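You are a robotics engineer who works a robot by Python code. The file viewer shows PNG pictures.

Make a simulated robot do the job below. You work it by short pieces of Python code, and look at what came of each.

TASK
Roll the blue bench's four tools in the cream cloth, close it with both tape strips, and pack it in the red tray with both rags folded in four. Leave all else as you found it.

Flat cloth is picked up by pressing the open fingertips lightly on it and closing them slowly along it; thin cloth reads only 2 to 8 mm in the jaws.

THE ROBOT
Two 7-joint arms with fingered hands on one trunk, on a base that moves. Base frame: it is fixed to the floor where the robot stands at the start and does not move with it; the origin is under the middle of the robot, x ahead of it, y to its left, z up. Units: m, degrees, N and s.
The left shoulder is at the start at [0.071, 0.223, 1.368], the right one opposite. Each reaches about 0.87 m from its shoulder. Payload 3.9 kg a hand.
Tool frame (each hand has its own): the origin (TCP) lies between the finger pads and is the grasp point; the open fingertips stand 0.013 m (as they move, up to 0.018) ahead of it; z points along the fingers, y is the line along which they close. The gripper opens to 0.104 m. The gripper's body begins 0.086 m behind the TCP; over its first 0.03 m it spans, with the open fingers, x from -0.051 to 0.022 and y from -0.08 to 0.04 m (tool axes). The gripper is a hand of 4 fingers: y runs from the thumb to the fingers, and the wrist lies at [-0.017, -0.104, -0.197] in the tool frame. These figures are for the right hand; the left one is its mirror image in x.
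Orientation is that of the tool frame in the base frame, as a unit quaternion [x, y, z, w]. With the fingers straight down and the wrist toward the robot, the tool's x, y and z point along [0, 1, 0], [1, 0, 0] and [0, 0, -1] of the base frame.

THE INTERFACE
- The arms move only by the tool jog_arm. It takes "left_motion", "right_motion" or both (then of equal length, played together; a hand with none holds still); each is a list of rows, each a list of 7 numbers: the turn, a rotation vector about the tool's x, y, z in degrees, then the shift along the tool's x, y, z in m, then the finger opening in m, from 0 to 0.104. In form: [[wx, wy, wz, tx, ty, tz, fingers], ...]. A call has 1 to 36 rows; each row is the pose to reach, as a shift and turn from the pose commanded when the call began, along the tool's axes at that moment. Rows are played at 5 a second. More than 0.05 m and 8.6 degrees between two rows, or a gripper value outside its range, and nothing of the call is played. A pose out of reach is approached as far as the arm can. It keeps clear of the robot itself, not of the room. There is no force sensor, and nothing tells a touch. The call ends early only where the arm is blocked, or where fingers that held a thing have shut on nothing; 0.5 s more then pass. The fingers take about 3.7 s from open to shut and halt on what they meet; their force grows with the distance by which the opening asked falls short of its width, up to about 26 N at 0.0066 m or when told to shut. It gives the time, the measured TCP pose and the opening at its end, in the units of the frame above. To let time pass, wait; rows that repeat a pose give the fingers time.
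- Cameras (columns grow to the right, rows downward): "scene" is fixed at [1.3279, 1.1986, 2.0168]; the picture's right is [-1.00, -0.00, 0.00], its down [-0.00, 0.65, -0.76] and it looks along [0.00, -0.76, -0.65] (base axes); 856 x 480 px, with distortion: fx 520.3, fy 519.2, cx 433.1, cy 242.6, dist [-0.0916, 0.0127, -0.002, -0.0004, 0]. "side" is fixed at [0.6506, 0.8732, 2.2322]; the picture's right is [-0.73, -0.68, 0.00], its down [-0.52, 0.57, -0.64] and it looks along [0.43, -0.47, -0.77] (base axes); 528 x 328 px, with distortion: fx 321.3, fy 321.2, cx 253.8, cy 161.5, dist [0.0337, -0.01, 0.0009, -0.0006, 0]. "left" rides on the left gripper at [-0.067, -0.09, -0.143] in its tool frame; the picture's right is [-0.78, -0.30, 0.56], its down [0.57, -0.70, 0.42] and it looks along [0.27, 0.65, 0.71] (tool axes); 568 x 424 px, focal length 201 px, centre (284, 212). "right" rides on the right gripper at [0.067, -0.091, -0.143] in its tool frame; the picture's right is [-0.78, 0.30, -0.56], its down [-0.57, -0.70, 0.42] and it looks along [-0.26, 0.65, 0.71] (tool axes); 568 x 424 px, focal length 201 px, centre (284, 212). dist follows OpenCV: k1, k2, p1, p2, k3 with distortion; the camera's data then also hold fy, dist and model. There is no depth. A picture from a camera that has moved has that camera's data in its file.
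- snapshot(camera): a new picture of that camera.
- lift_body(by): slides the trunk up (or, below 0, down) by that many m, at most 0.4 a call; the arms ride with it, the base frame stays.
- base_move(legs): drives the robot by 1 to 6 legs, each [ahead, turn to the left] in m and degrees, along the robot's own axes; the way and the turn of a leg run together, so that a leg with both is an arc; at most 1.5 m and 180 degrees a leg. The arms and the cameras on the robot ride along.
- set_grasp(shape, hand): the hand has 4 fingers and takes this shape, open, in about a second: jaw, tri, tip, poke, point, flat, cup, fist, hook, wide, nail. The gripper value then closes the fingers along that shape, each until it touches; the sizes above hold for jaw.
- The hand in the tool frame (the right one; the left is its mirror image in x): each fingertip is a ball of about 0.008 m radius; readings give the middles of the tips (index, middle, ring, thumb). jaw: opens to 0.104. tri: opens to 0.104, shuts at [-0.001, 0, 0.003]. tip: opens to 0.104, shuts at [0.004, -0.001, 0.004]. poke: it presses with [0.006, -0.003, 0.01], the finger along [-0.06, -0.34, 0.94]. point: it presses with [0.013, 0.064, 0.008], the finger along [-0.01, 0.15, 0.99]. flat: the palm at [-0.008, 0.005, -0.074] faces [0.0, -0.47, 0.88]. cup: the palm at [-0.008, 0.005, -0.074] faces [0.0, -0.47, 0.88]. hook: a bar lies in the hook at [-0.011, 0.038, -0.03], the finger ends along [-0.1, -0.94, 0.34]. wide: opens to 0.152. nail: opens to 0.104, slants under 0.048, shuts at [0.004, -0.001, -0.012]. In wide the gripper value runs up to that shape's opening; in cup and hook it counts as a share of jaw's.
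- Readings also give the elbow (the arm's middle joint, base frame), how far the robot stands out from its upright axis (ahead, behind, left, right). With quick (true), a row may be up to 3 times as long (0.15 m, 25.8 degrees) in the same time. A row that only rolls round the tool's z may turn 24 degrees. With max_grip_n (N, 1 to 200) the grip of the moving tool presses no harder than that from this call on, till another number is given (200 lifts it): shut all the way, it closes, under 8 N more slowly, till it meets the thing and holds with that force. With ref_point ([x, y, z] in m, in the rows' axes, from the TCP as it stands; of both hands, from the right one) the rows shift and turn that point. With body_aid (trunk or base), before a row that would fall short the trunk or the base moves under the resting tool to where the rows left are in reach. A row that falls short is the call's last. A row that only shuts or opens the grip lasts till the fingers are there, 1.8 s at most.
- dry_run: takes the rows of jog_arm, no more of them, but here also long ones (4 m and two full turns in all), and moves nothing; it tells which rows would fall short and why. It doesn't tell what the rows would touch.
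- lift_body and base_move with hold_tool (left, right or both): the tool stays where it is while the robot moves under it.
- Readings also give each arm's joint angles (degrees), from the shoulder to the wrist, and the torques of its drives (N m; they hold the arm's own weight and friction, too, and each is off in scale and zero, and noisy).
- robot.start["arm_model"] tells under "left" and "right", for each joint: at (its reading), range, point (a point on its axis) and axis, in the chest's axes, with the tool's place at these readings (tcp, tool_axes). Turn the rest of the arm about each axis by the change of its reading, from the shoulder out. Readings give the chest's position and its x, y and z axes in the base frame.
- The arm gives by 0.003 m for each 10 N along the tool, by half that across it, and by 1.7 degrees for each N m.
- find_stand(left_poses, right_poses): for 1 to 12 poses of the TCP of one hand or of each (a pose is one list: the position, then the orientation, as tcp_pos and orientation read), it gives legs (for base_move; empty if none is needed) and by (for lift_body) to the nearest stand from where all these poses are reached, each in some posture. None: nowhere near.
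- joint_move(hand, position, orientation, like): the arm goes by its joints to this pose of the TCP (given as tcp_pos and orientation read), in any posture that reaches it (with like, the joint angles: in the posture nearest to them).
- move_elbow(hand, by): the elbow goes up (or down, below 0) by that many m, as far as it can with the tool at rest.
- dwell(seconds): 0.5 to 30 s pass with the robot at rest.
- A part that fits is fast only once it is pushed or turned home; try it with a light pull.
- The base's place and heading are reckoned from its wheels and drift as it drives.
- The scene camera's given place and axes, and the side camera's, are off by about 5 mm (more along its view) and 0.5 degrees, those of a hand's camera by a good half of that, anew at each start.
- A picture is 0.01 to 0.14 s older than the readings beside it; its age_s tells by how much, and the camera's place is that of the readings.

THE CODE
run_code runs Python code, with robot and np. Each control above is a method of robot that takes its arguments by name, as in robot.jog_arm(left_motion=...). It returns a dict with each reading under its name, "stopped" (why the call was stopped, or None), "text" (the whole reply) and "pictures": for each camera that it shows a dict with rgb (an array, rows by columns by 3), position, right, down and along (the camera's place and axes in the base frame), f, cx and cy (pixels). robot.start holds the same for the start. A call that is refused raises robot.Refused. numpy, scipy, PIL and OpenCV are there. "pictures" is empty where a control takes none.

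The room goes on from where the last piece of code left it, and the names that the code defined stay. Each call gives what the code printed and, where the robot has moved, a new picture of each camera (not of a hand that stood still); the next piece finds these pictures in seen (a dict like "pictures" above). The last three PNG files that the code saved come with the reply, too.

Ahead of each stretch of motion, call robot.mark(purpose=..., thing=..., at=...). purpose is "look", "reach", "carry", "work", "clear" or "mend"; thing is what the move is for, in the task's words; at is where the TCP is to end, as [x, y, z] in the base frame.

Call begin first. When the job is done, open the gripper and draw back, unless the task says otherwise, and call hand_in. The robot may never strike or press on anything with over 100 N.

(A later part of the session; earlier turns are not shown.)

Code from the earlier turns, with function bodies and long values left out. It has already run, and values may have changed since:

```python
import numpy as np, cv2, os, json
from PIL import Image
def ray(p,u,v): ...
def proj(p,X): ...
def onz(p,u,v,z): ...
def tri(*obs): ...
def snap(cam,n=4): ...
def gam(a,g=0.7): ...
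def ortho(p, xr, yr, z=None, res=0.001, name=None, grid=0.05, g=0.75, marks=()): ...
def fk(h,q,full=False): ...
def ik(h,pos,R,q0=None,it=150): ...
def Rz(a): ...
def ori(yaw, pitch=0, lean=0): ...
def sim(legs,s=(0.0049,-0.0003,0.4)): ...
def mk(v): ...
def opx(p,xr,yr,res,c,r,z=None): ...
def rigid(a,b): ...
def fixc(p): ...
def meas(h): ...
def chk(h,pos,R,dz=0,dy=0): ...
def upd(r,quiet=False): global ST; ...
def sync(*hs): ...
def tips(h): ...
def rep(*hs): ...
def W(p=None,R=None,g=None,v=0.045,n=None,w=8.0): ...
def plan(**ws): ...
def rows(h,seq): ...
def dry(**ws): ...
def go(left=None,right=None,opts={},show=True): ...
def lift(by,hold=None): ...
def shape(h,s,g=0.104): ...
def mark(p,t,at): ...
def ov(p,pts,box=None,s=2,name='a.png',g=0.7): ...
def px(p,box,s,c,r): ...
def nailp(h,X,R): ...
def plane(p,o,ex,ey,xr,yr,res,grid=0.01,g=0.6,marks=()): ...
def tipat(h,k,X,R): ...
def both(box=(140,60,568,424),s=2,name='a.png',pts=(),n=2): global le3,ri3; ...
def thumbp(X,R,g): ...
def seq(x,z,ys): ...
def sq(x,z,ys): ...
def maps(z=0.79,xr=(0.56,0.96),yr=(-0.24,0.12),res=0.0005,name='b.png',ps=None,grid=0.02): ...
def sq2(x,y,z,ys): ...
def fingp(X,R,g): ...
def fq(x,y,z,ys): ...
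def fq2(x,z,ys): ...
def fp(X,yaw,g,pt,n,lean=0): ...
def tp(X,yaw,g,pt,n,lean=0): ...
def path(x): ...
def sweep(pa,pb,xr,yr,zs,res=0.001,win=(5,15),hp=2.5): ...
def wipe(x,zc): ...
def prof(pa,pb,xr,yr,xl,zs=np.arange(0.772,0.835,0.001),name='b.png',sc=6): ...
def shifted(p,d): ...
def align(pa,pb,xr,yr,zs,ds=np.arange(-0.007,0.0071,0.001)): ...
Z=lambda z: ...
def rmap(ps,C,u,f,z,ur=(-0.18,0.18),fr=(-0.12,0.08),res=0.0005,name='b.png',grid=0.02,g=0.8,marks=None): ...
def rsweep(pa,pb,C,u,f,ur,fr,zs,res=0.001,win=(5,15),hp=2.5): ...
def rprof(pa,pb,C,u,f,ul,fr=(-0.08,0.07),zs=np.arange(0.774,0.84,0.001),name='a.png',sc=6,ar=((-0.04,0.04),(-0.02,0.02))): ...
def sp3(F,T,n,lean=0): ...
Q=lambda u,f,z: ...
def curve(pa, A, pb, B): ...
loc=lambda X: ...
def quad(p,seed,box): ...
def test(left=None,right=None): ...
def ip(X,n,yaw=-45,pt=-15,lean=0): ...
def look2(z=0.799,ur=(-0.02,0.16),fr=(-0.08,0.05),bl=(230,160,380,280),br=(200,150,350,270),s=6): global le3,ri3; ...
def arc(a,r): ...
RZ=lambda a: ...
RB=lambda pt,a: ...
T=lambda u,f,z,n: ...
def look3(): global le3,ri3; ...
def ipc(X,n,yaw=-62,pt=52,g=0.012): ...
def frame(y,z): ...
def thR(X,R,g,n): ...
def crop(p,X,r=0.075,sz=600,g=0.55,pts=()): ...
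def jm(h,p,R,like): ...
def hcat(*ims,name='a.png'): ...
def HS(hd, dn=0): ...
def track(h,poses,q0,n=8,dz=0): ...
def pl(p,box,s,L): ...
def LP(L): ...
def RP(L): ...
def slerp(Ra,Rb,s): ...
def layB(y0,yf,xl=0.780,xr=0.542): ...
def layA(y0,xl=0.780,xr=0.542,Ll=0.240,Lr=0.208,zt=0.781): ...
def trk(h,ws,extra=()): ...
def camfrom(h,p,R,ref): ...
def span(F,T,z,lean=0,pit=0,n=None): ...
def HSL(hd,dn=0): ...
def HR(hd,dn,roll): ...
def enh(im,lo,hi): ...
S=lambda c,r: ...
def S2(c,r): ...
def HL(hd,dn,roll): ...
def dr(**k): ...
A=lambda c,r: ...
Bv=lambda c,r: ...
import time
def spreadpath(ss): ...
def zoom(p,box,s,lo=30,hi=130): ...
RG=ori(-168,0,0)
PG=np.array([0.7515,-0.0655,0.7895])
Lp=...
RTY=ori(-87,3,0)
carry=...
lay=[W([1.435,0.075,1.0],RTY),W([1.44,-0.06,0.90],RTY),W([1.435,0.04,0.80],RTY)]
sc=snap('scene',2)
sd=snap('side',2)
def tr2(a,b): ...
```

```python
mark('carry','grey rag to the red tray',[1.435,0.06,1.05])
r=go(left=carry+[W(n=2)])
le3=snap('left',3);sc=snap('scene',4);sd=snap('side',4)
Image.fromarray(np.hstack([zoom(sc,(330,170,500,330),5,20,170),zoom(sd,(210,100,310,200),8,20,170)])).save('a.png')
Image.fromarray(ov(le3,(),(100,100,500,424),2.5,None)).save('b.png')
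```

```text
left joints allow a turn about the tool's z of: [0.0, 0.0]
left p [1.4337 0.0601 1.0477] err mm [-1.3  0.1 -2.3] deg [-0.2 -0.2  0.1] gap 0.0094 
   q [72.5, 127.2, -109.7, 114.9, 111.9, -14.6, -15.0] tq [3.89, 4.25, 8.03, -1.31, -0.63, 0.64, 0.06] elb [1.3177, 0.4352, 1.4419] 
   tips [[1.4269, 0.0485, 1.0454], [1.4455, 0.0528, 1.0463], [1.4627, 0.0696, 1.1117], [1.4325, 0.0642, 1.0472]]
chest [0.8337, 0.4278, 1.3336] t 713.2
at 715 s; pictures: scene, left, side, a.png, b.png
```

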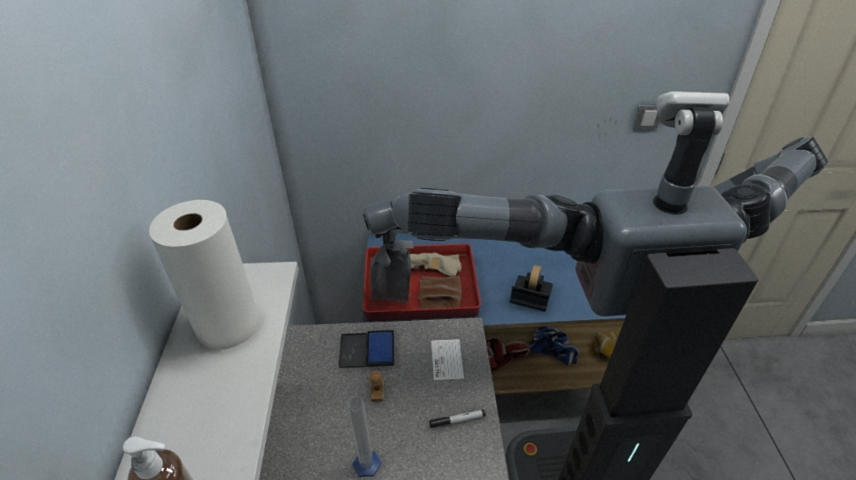

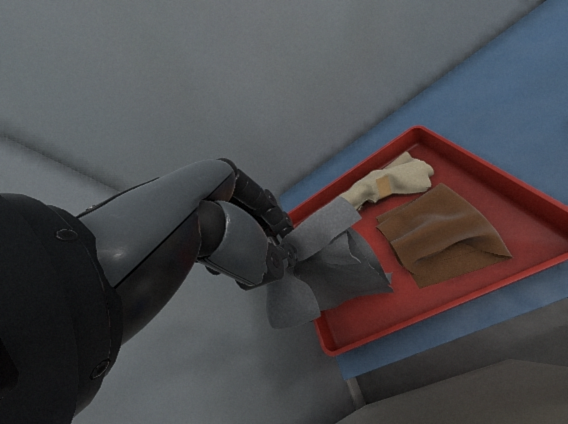

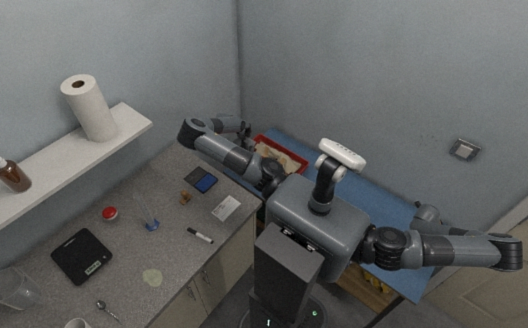

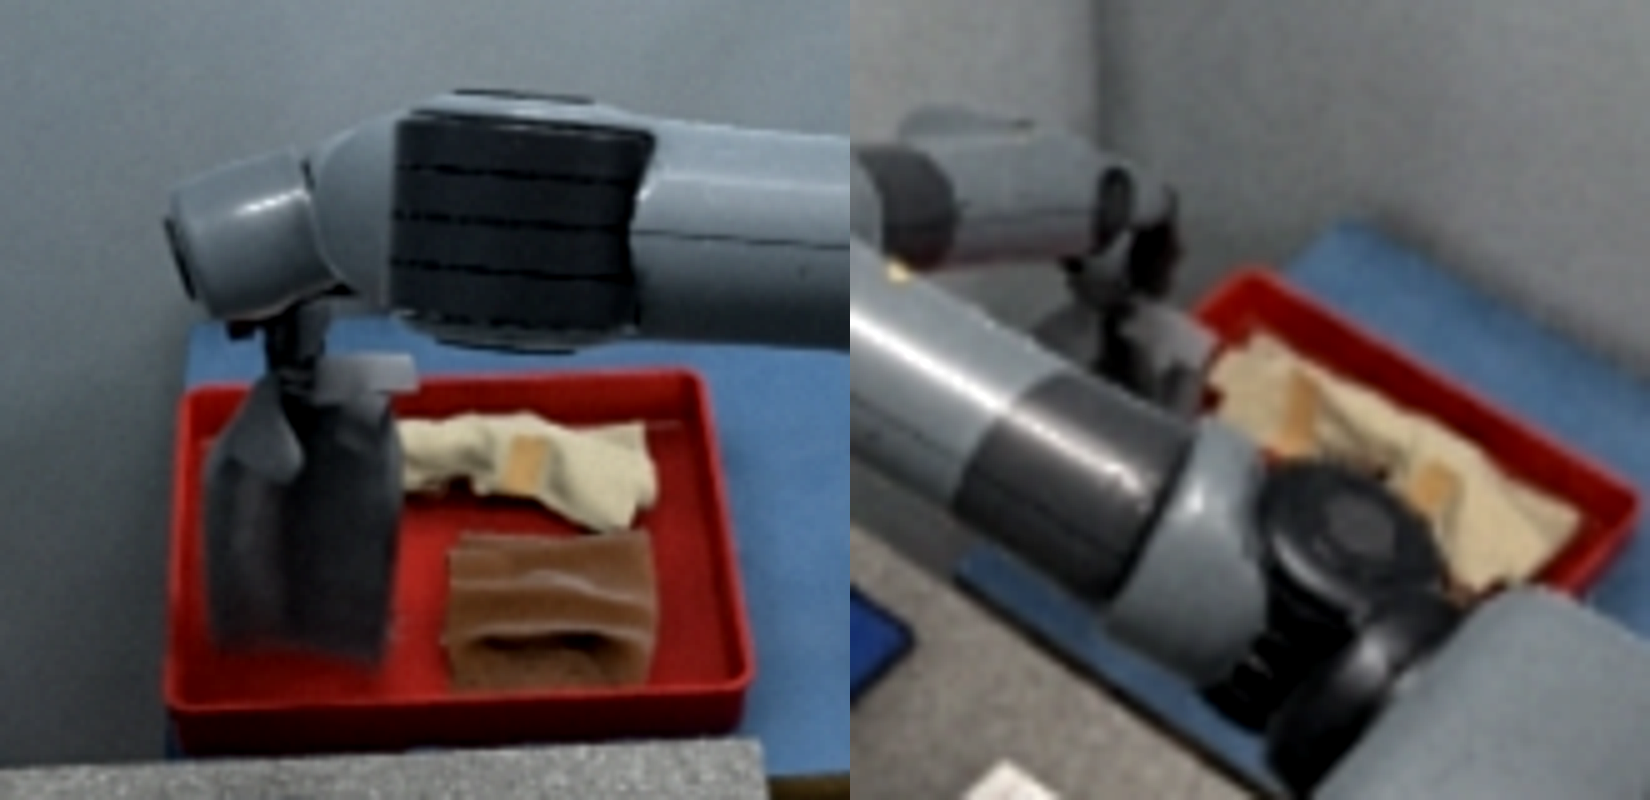

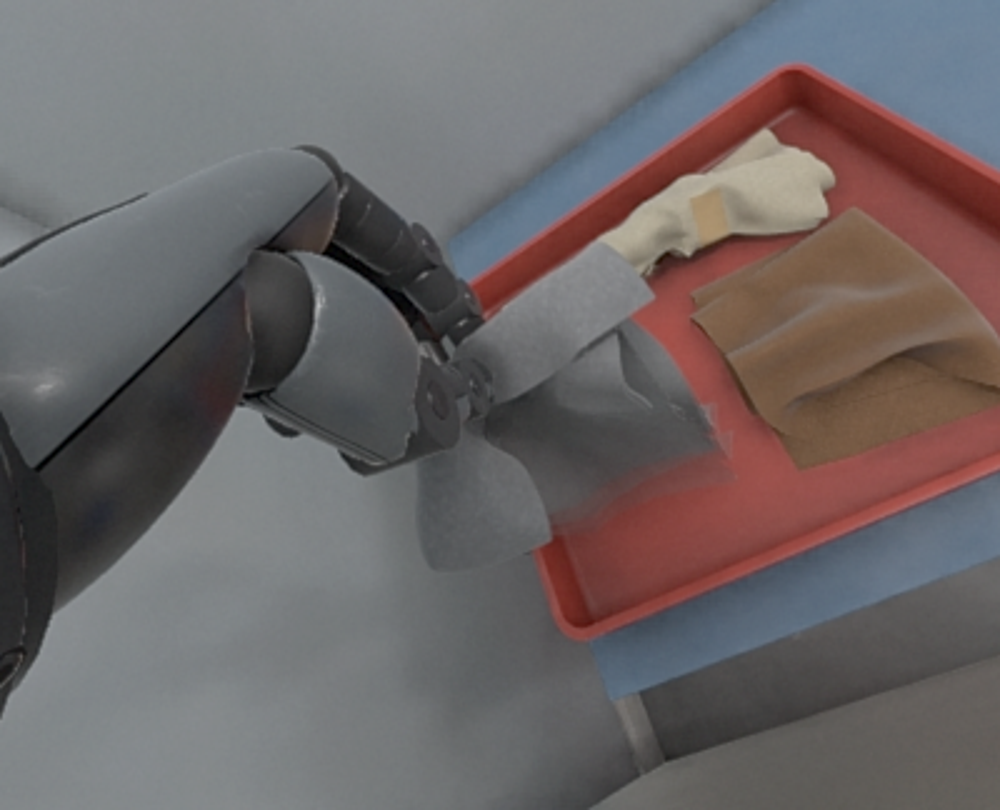

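```python
time.sleep(1.5)
le3=snap('left',3);sc=snap('scene',3)
Image.fromarray(np.hstack([zoom(sc,(355,230,475,330),7,10,130)[:700],zoom(le3,(260,180,435,355),4,15,120)])).save('a.png')
Image.fromarray(ortho(le3,(1.16,1.58),(-0.22,0.16),z=0.785,res=0.0005,grid=0.02,marks=[])).save('b.png')
```

```text
at 715 s; pictures: a.png, b.png
```

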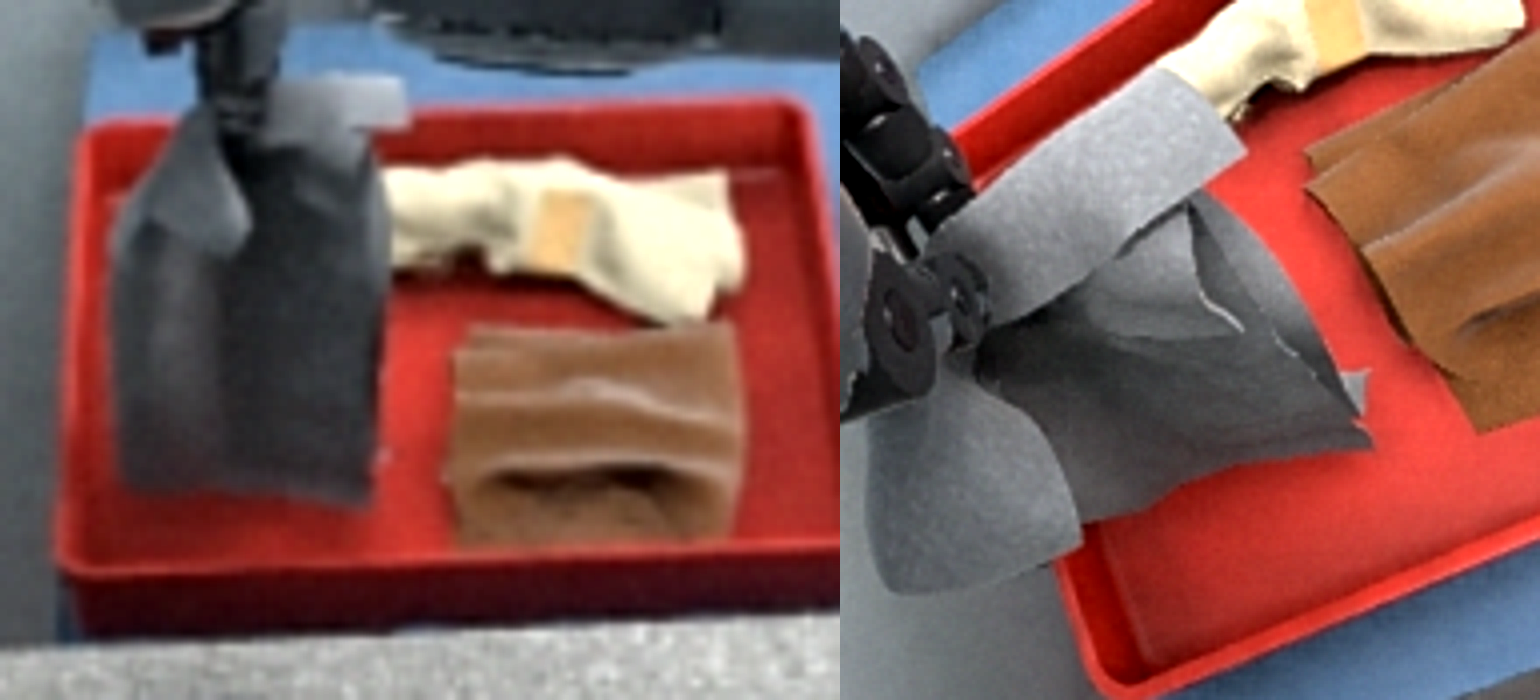

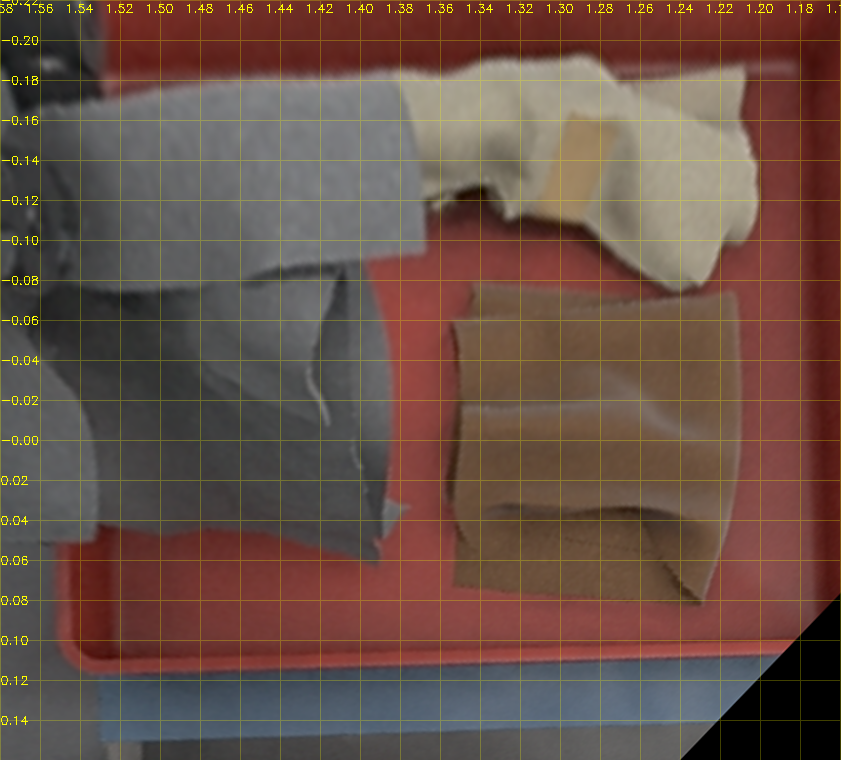

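```python
Lp=[W([1.429,0.088,1.015],RTY,0.0,v=0.018),W([1.429,0.05,0.985],RTY,v=0.02),W([1.431,0.0,0.945],RTY,v=0.022),W([1.433,-0.05,0.90],RTY,v=0.022)]
if test(left=Lp):
    mark('work','grey rag: second fold',[1.433,-0.05,0.90])
    r=go(left=Lp)
    le3=snap('left',3);sc=snap('scene',3)
    Image.fromarray(np.hstack([zoom(sc,(355,230,475,330),7,10,130)[:700],zoom(le3,(200,150,550,424),2,15,120)[:700].repeat(1,0) if False else np.pad(zoom(le3,(200,150,550,424),2,15,120),((0,152),(0,0),(0,0)))])).save('a.png')
    Image.fromarray(ortho(le3,(1.26,1.58),(-0.16,0.16),z=0.787,res=0.0004,grid=0.02,marks=list(tips('left')))).save('b.png')
```

```text
ok
left joints allow a turn about the tool's z of: [0.0, 0.0]
left p [ 1.4304 -0.0507  0.8981] err mm [-2.6 -0.7 -1.9] deg [-0.1  0.1 -0. ] gap 0.0094 
   q [51.7, 89.3, -102.1, 85.9, 100.9, 2.0, 3.8] tq [9.28, 10.83, 6.72, -1.98, -0.55, 0.72, 0.02] elb [1.34, 0.28, 1.35] 
   tips [[1.4236, -0.0623, 0.8958], [1.4422, -0.058, 0.8966], [1.4596, -0.0414, 0.962], [1.4292, -0.0466, 0.8976]]
chest [0.8339, 0.4283, 1.3367] t 718.8
at 719 s; pictures: scene, left, side, a.png, b.png
```

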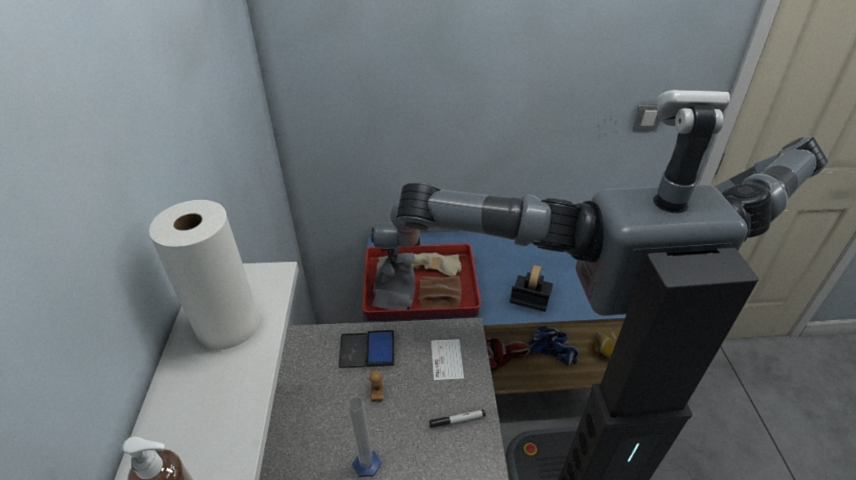

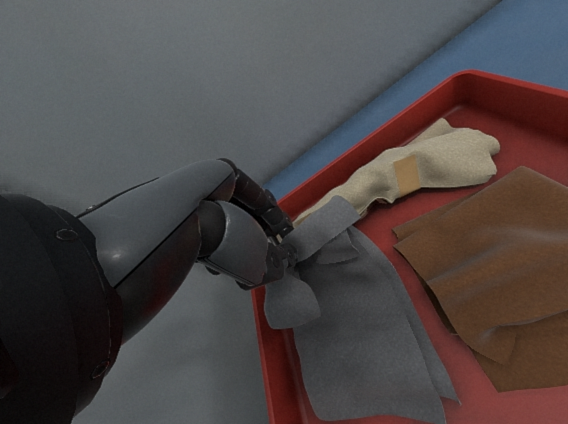

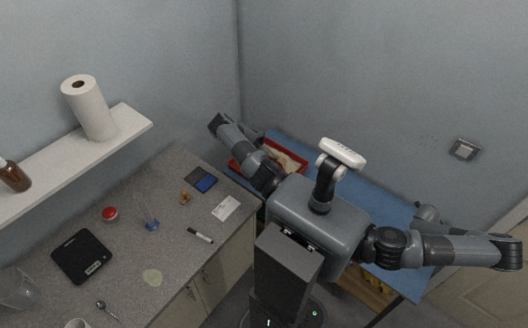

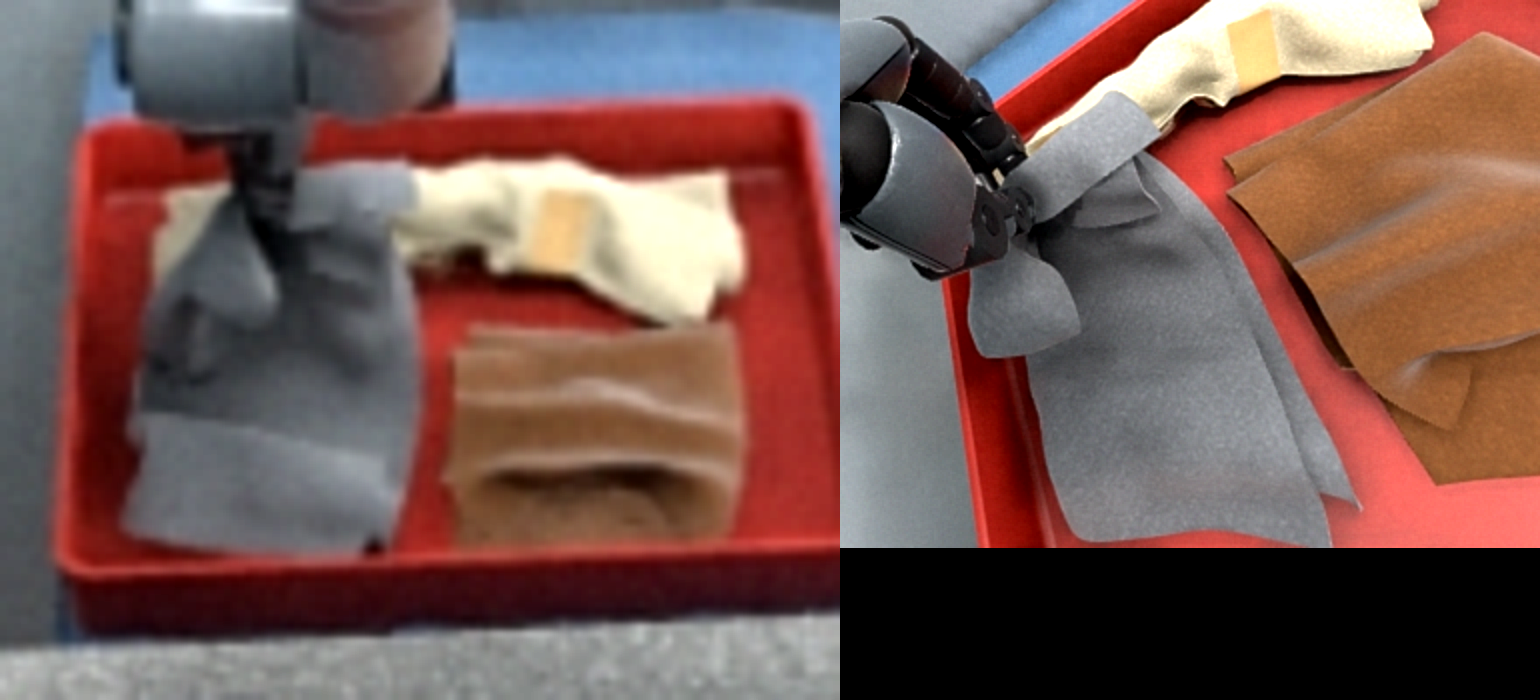

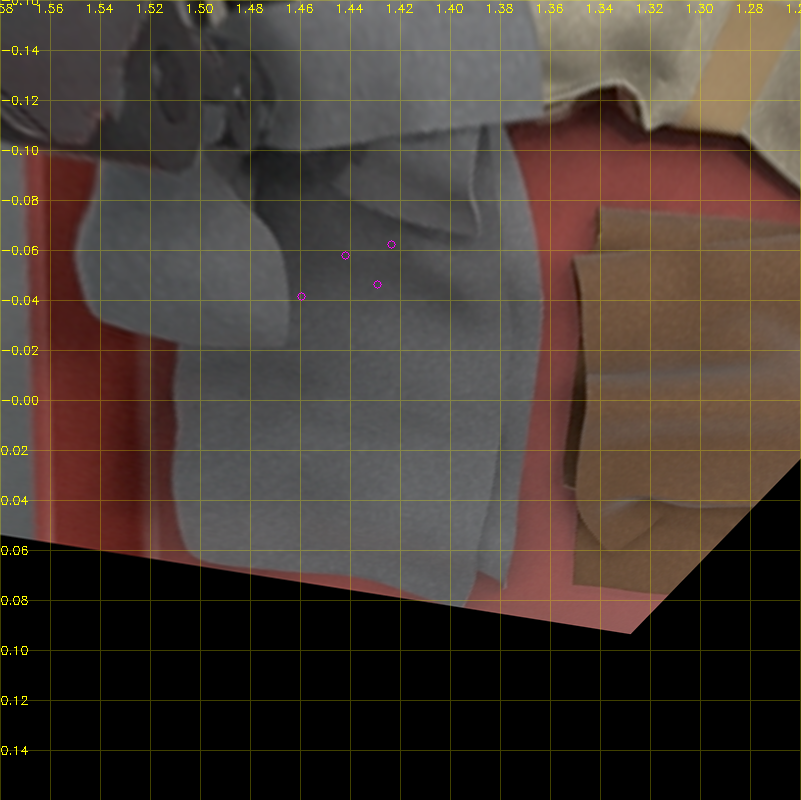

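```python
Lp=[W([1.434,-0.062,0.875],RTY,0.0,v=0.02),W([1.436,-0.025,0.868],ori(-87,7,0),v=0.02),W([1.438,0.015,0.853],ori(-87,12,0),v=0.02),W([1.438,0.036,0.836],ori(-87,15,0),v=0.015)]
if test(left=Lp):
    mark('work','grey rag: second fold',[1.438,0.036,0.836])
    r=go(left=Lp)
    def lookT():
        global le3,sc
        le3=snap('left',3);sc=snap('scene',3)
        Image.fromarray(np.hstack([zoom(sc,(355,230,475,330),7,10,130),zoom(le3,(220,160,453,393),3,15,120)[:700].repeat(1,0) if False else np.pad(zoom(le3,(220,160,453,393),3,15,120),((0,1),(0,0),(0,0)))])).save('a.png')
        Image.fromarray(ortho(le3,(1.26,1.58),(-0.16,0.16),z=0.790,res=0.0004,grid=0.02,marks=list(tips('left')))).save('b.png')
    lookT()
```

```text
ok
left joints allow a turn about the tool's z of: [290.0, -40.0]
left p [1.4369 0.0352 0.835 ] err mm [-1.1 -0.8 -1. ] deg [-0.3  0.2  0.1] gap 0.0094 
   q [21.5, 88.2, -85.8, 86.6, 96.3, 27.5, 0.0] tq [6.52, 12.79, 4.79, -1.57, -0.33, 0.82, 0.03] elb [1.3469, 0.329, 1.305] 
   tips [[1.4301, 0.0233, 0.8352], [1.4487, 0.0278, 0.8352], [1.4655, 0.0579, 0.8958], [1.4357, 0.0391, 0.8336]]
chest [0.8341, 0.4287, 1.3337] t 721.5
at 722 s; pictures: scene, left, side, a.png, b.png
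```

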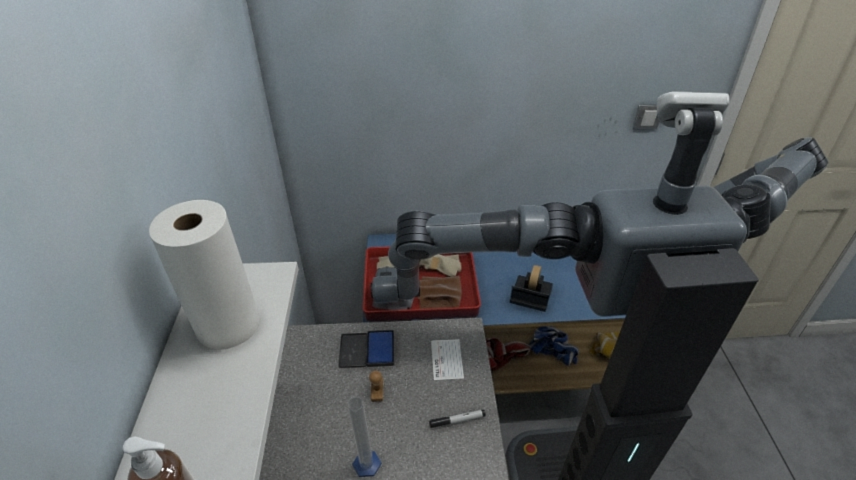

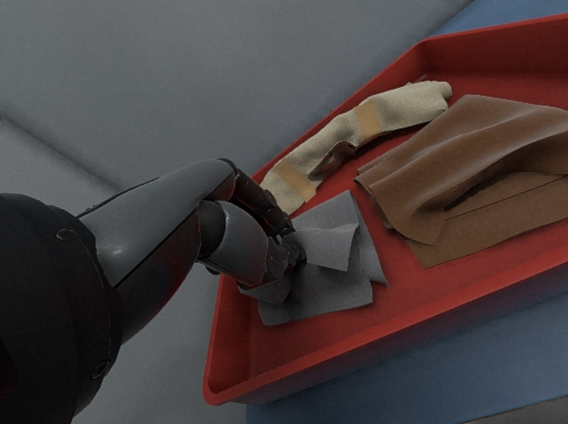

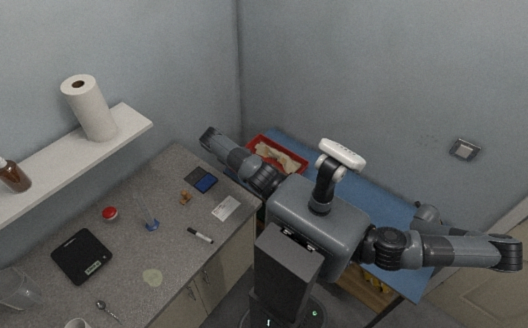

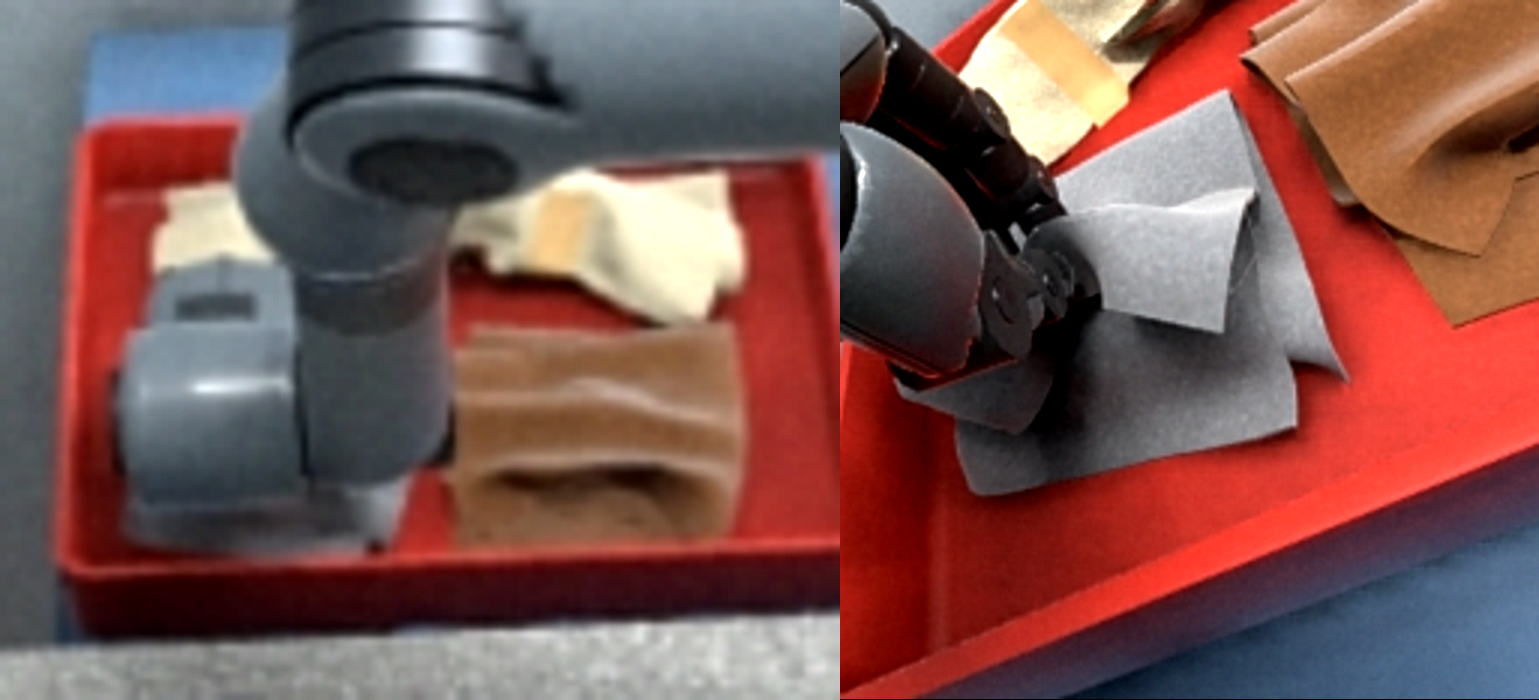

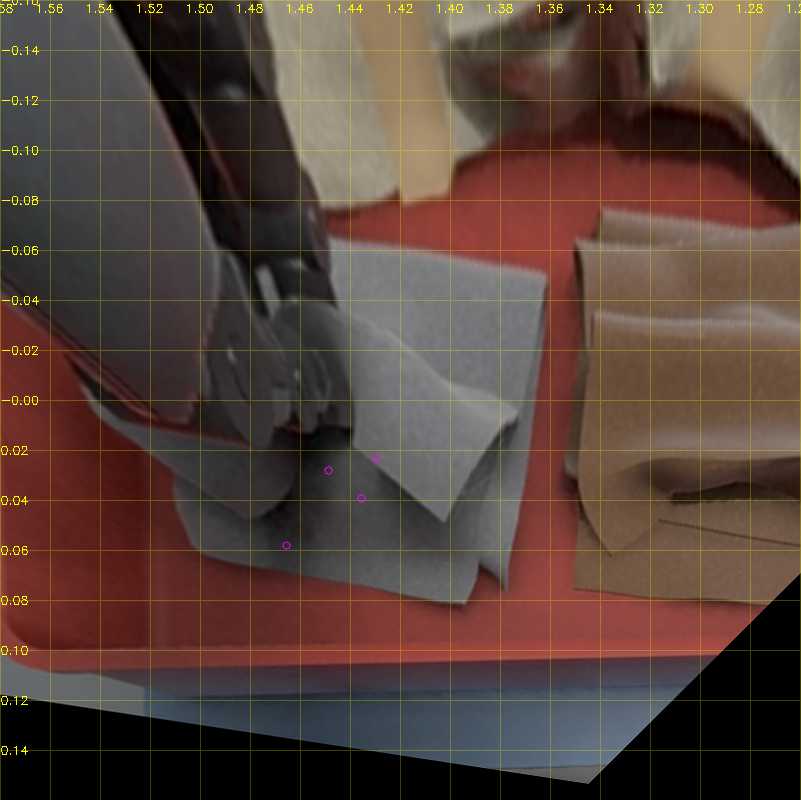

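```python
RT2=ori(-92,6,0)
Lp=[W([1.442,0.031,0.804],RT2,0.0,v=0.012),W([1.443,0.036,0.803],ori(-94,3,0),0.02,n=2),W([1.445,0.051,0.802],ori(-95,1,0),0.05,n=5),W(n=1),W([1.445,0.051,0.83],ori(-95,1,0),0.05,v=0.015),W([1.44,0.04,0.875],ori(-93,3,0),0.05,v=0.025)]
if test(left=Lp):
    mark('work','grey rag: second fold',[1.445,0.051,0.802])
    r=go(left=Lp[:4],show=False);print(r['stopped'],meas('left')[0],tips('left').round(3).tolist())
    lookT()
```

```text
ok
left joints allow a turn about the tool's z of: [40.0, 0.0]
None [1.4432 0.0489 0.8009] [[1.429, 0.013, 0.798], [1.451, 0.01, 0.797], [1.473, 0.055, 0.855], [1.447, 0.082, 0.797]]
at 725 s; pictures: scene, left, side, a.png, b.png
```

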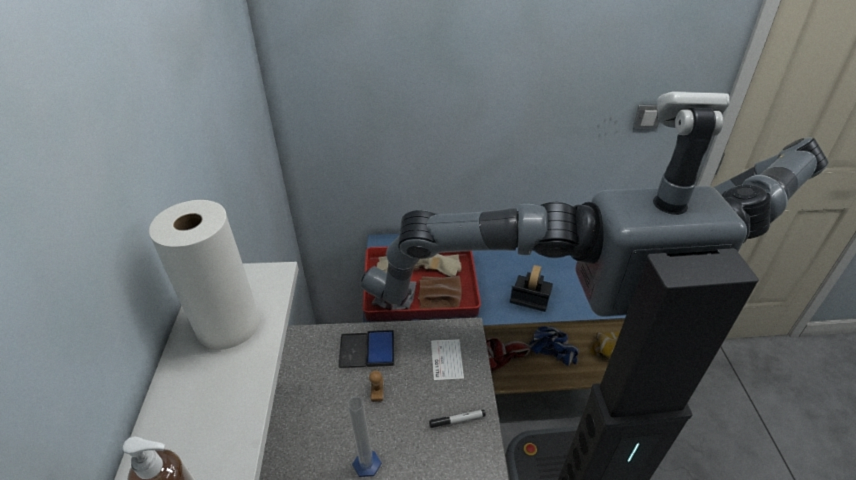

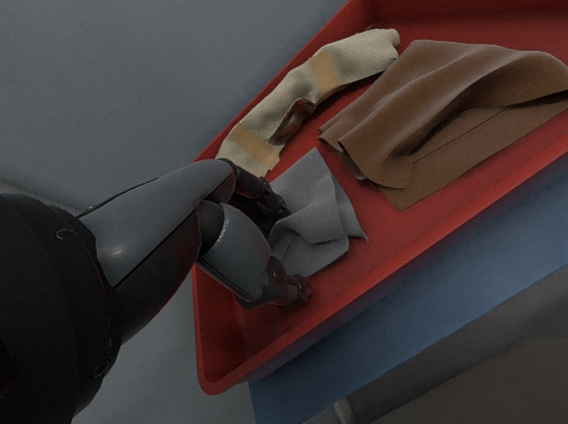

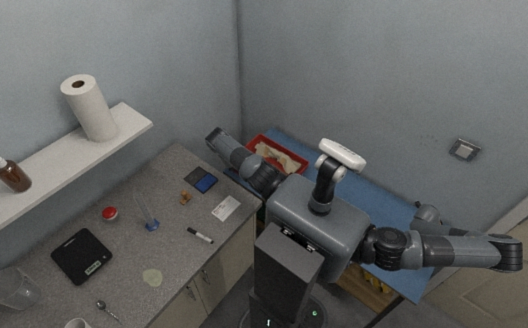

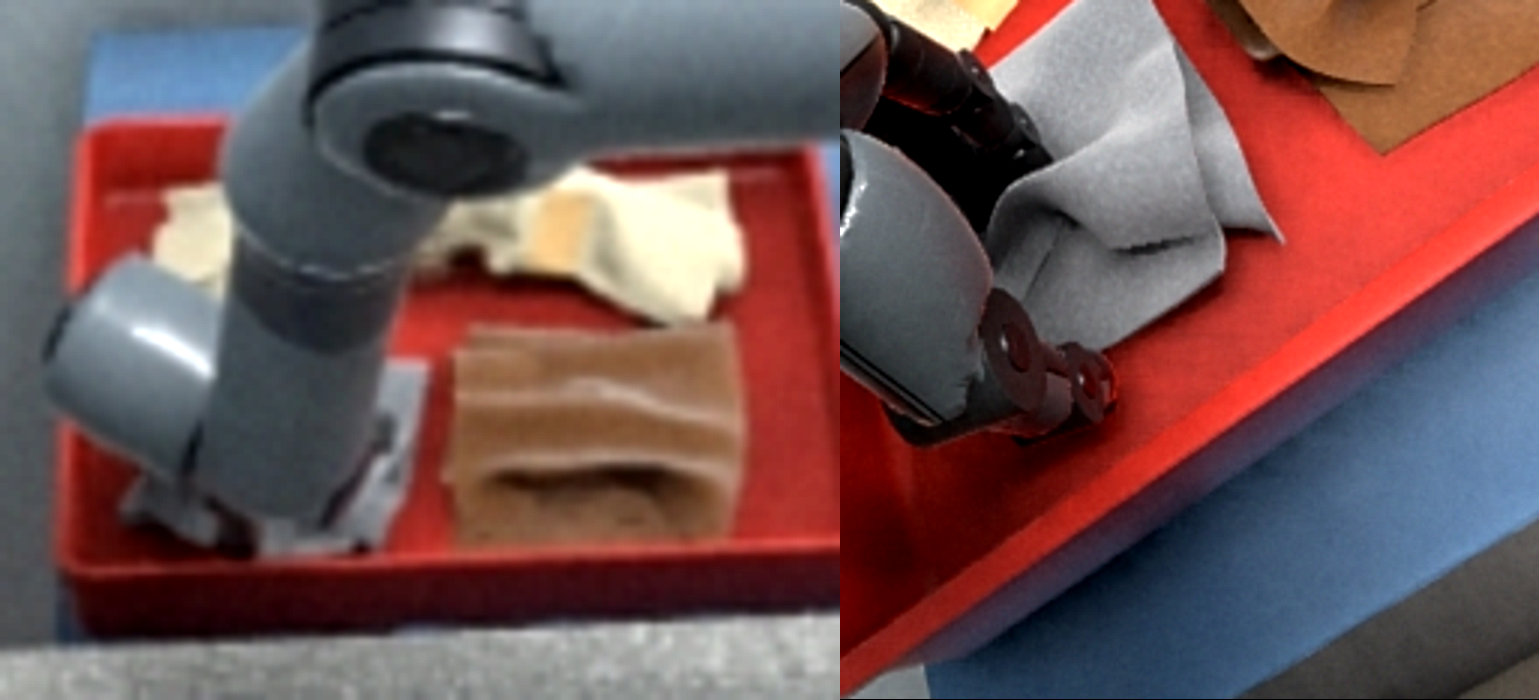

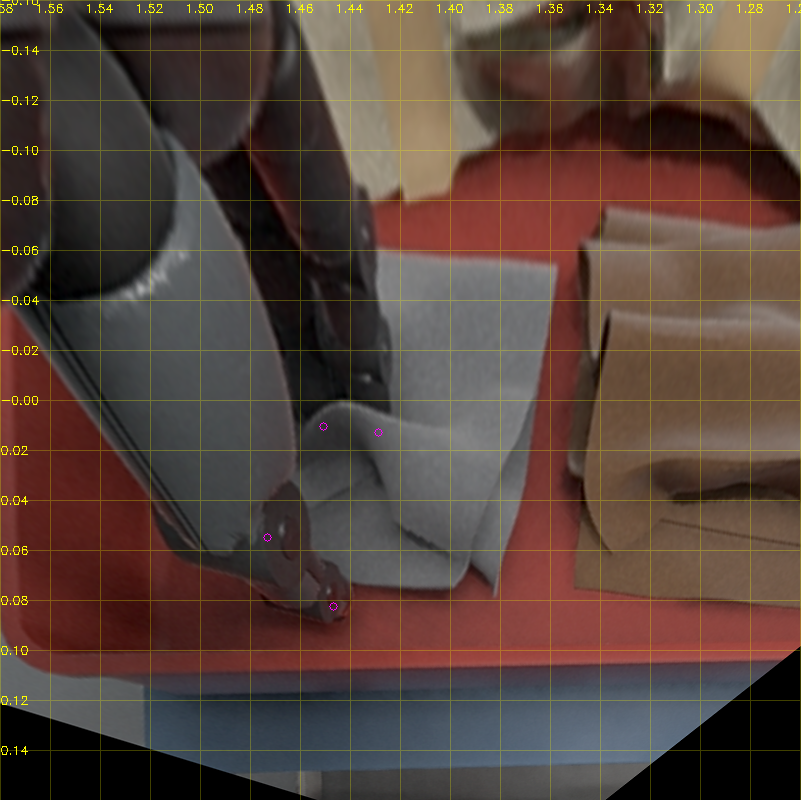

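```python
mark('clear','grey rag',[1.44,0.035,0.875])
r=go(left=[W([1.445,0.049,0.83],ori(-95,1,0),0.05,v=0.015),W([1.455,0.02,0.885],ori(-93,3,0),0.05,v=0.025)])
lookT()
```

```text
left joints allow a turn about the tool's z of: [60.0, 0.0]
left p [1.4525 0.02   0.8822] err mm [-2.5  0.  -2.8] deg [-0.1  0.   0. ] gap 0.0504 
   q [35.7, 94.1, -98.0, 85.1, 58.6, 16.6, 37.1] tq [7.47, 12.14, 5.18, -2.6, -0.17, 0.71, 0.08] elb [1.3481, 0.32, 1.3432] 
   tips [[1.4406, -0.0115, 0.8811], [1.4613, -0.0142, 0.8793], [1.4823, 0.0286, 0.9362], [1.455, 0.0534, 0.8768]]
chest [0.8341, 0.4283, 1.3335] t 727.3
at 727 s; pictures: scene, left, side, a.png, b.png
```

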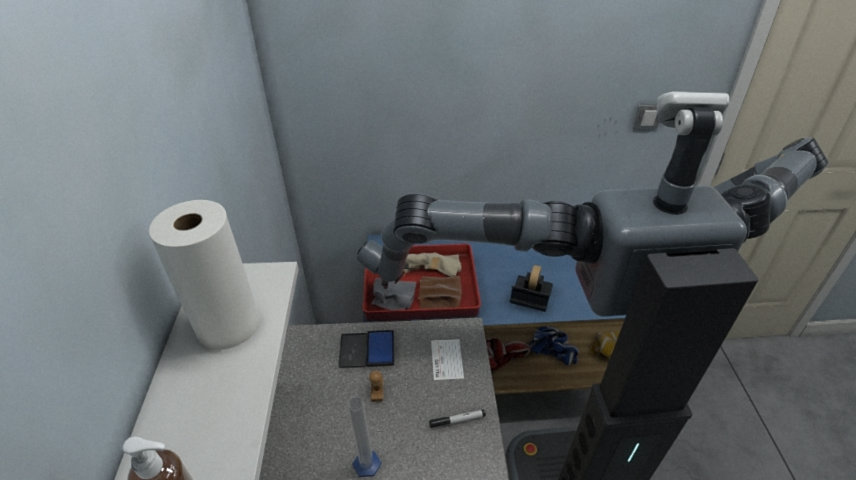

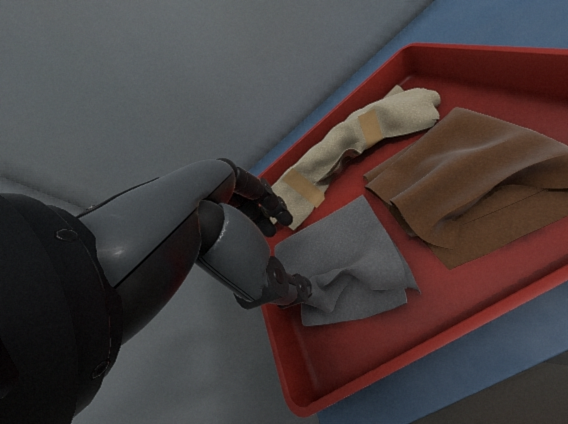

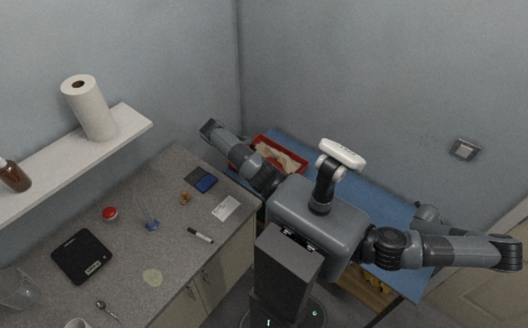

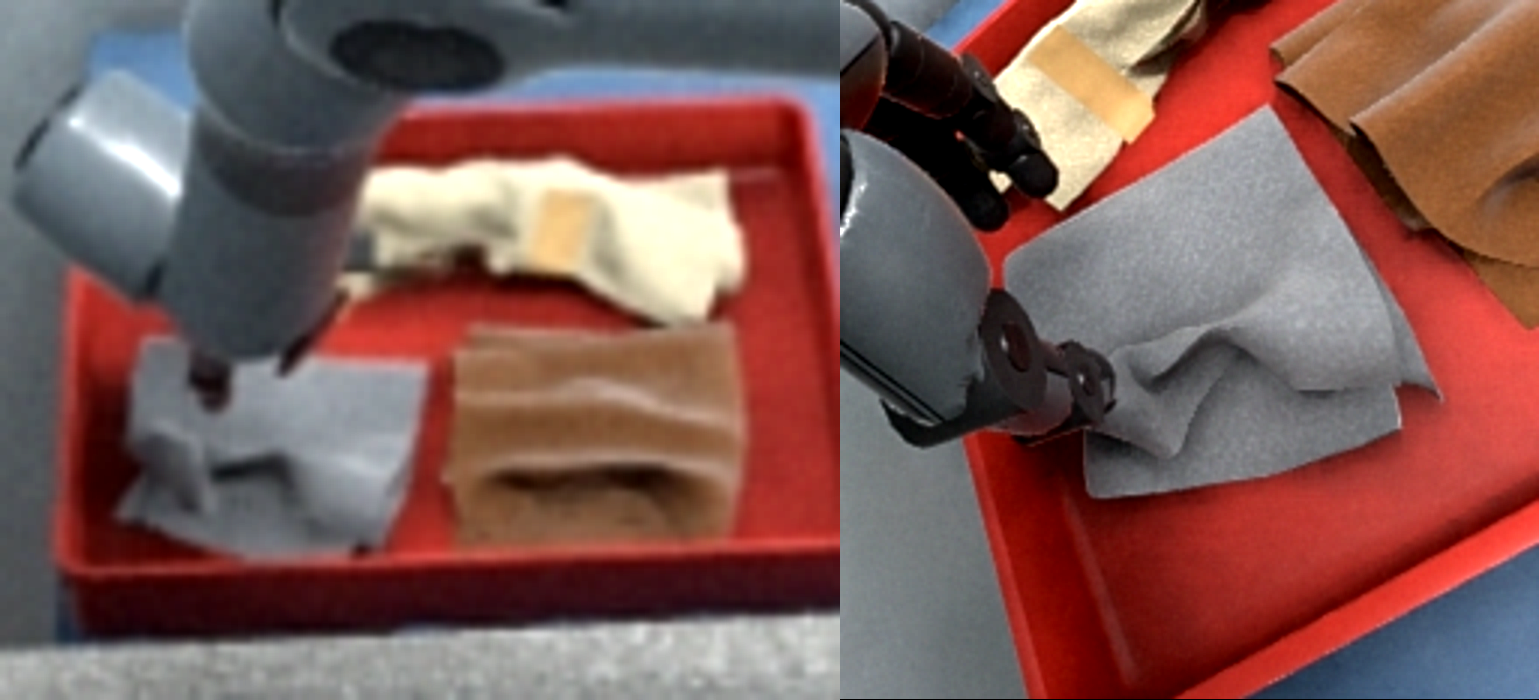

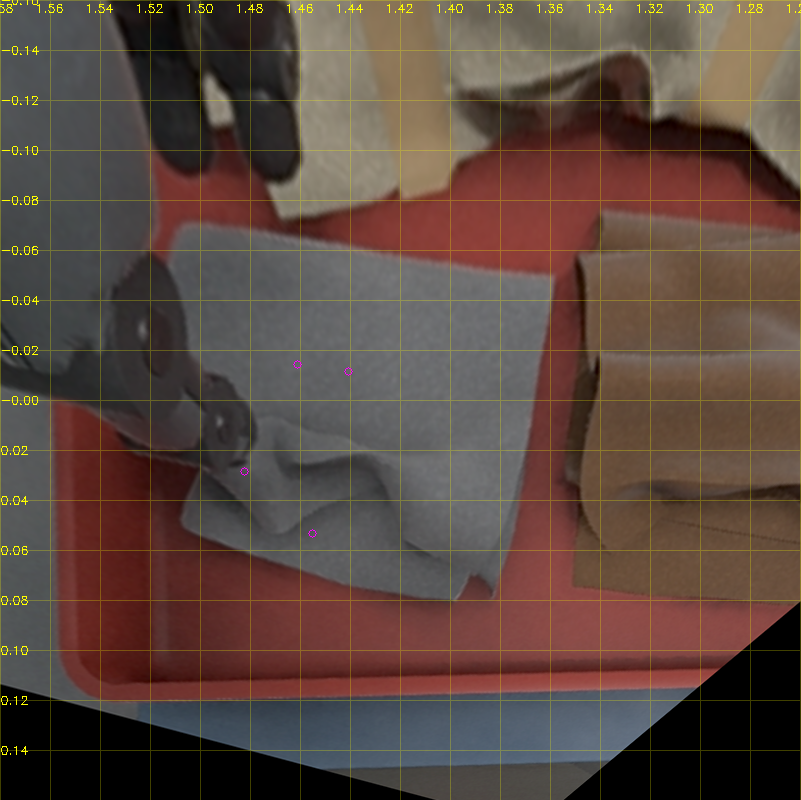

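```python
le3=snap('left',8);sc=snap('scene',8)
Image.fromarray(zoom(le3,(270,170,440,340),6,25,110)).save('a.png')
Image.fromarray(zoom(le3,(350,90,568,280),5,15,100)).save('b.png')
Image.fromarray(zoom(sc,(365,265,470,315),14,20,130)).save('c.png')
```

```text
at 727 s; pictures: a.png, b.png, c.png
```

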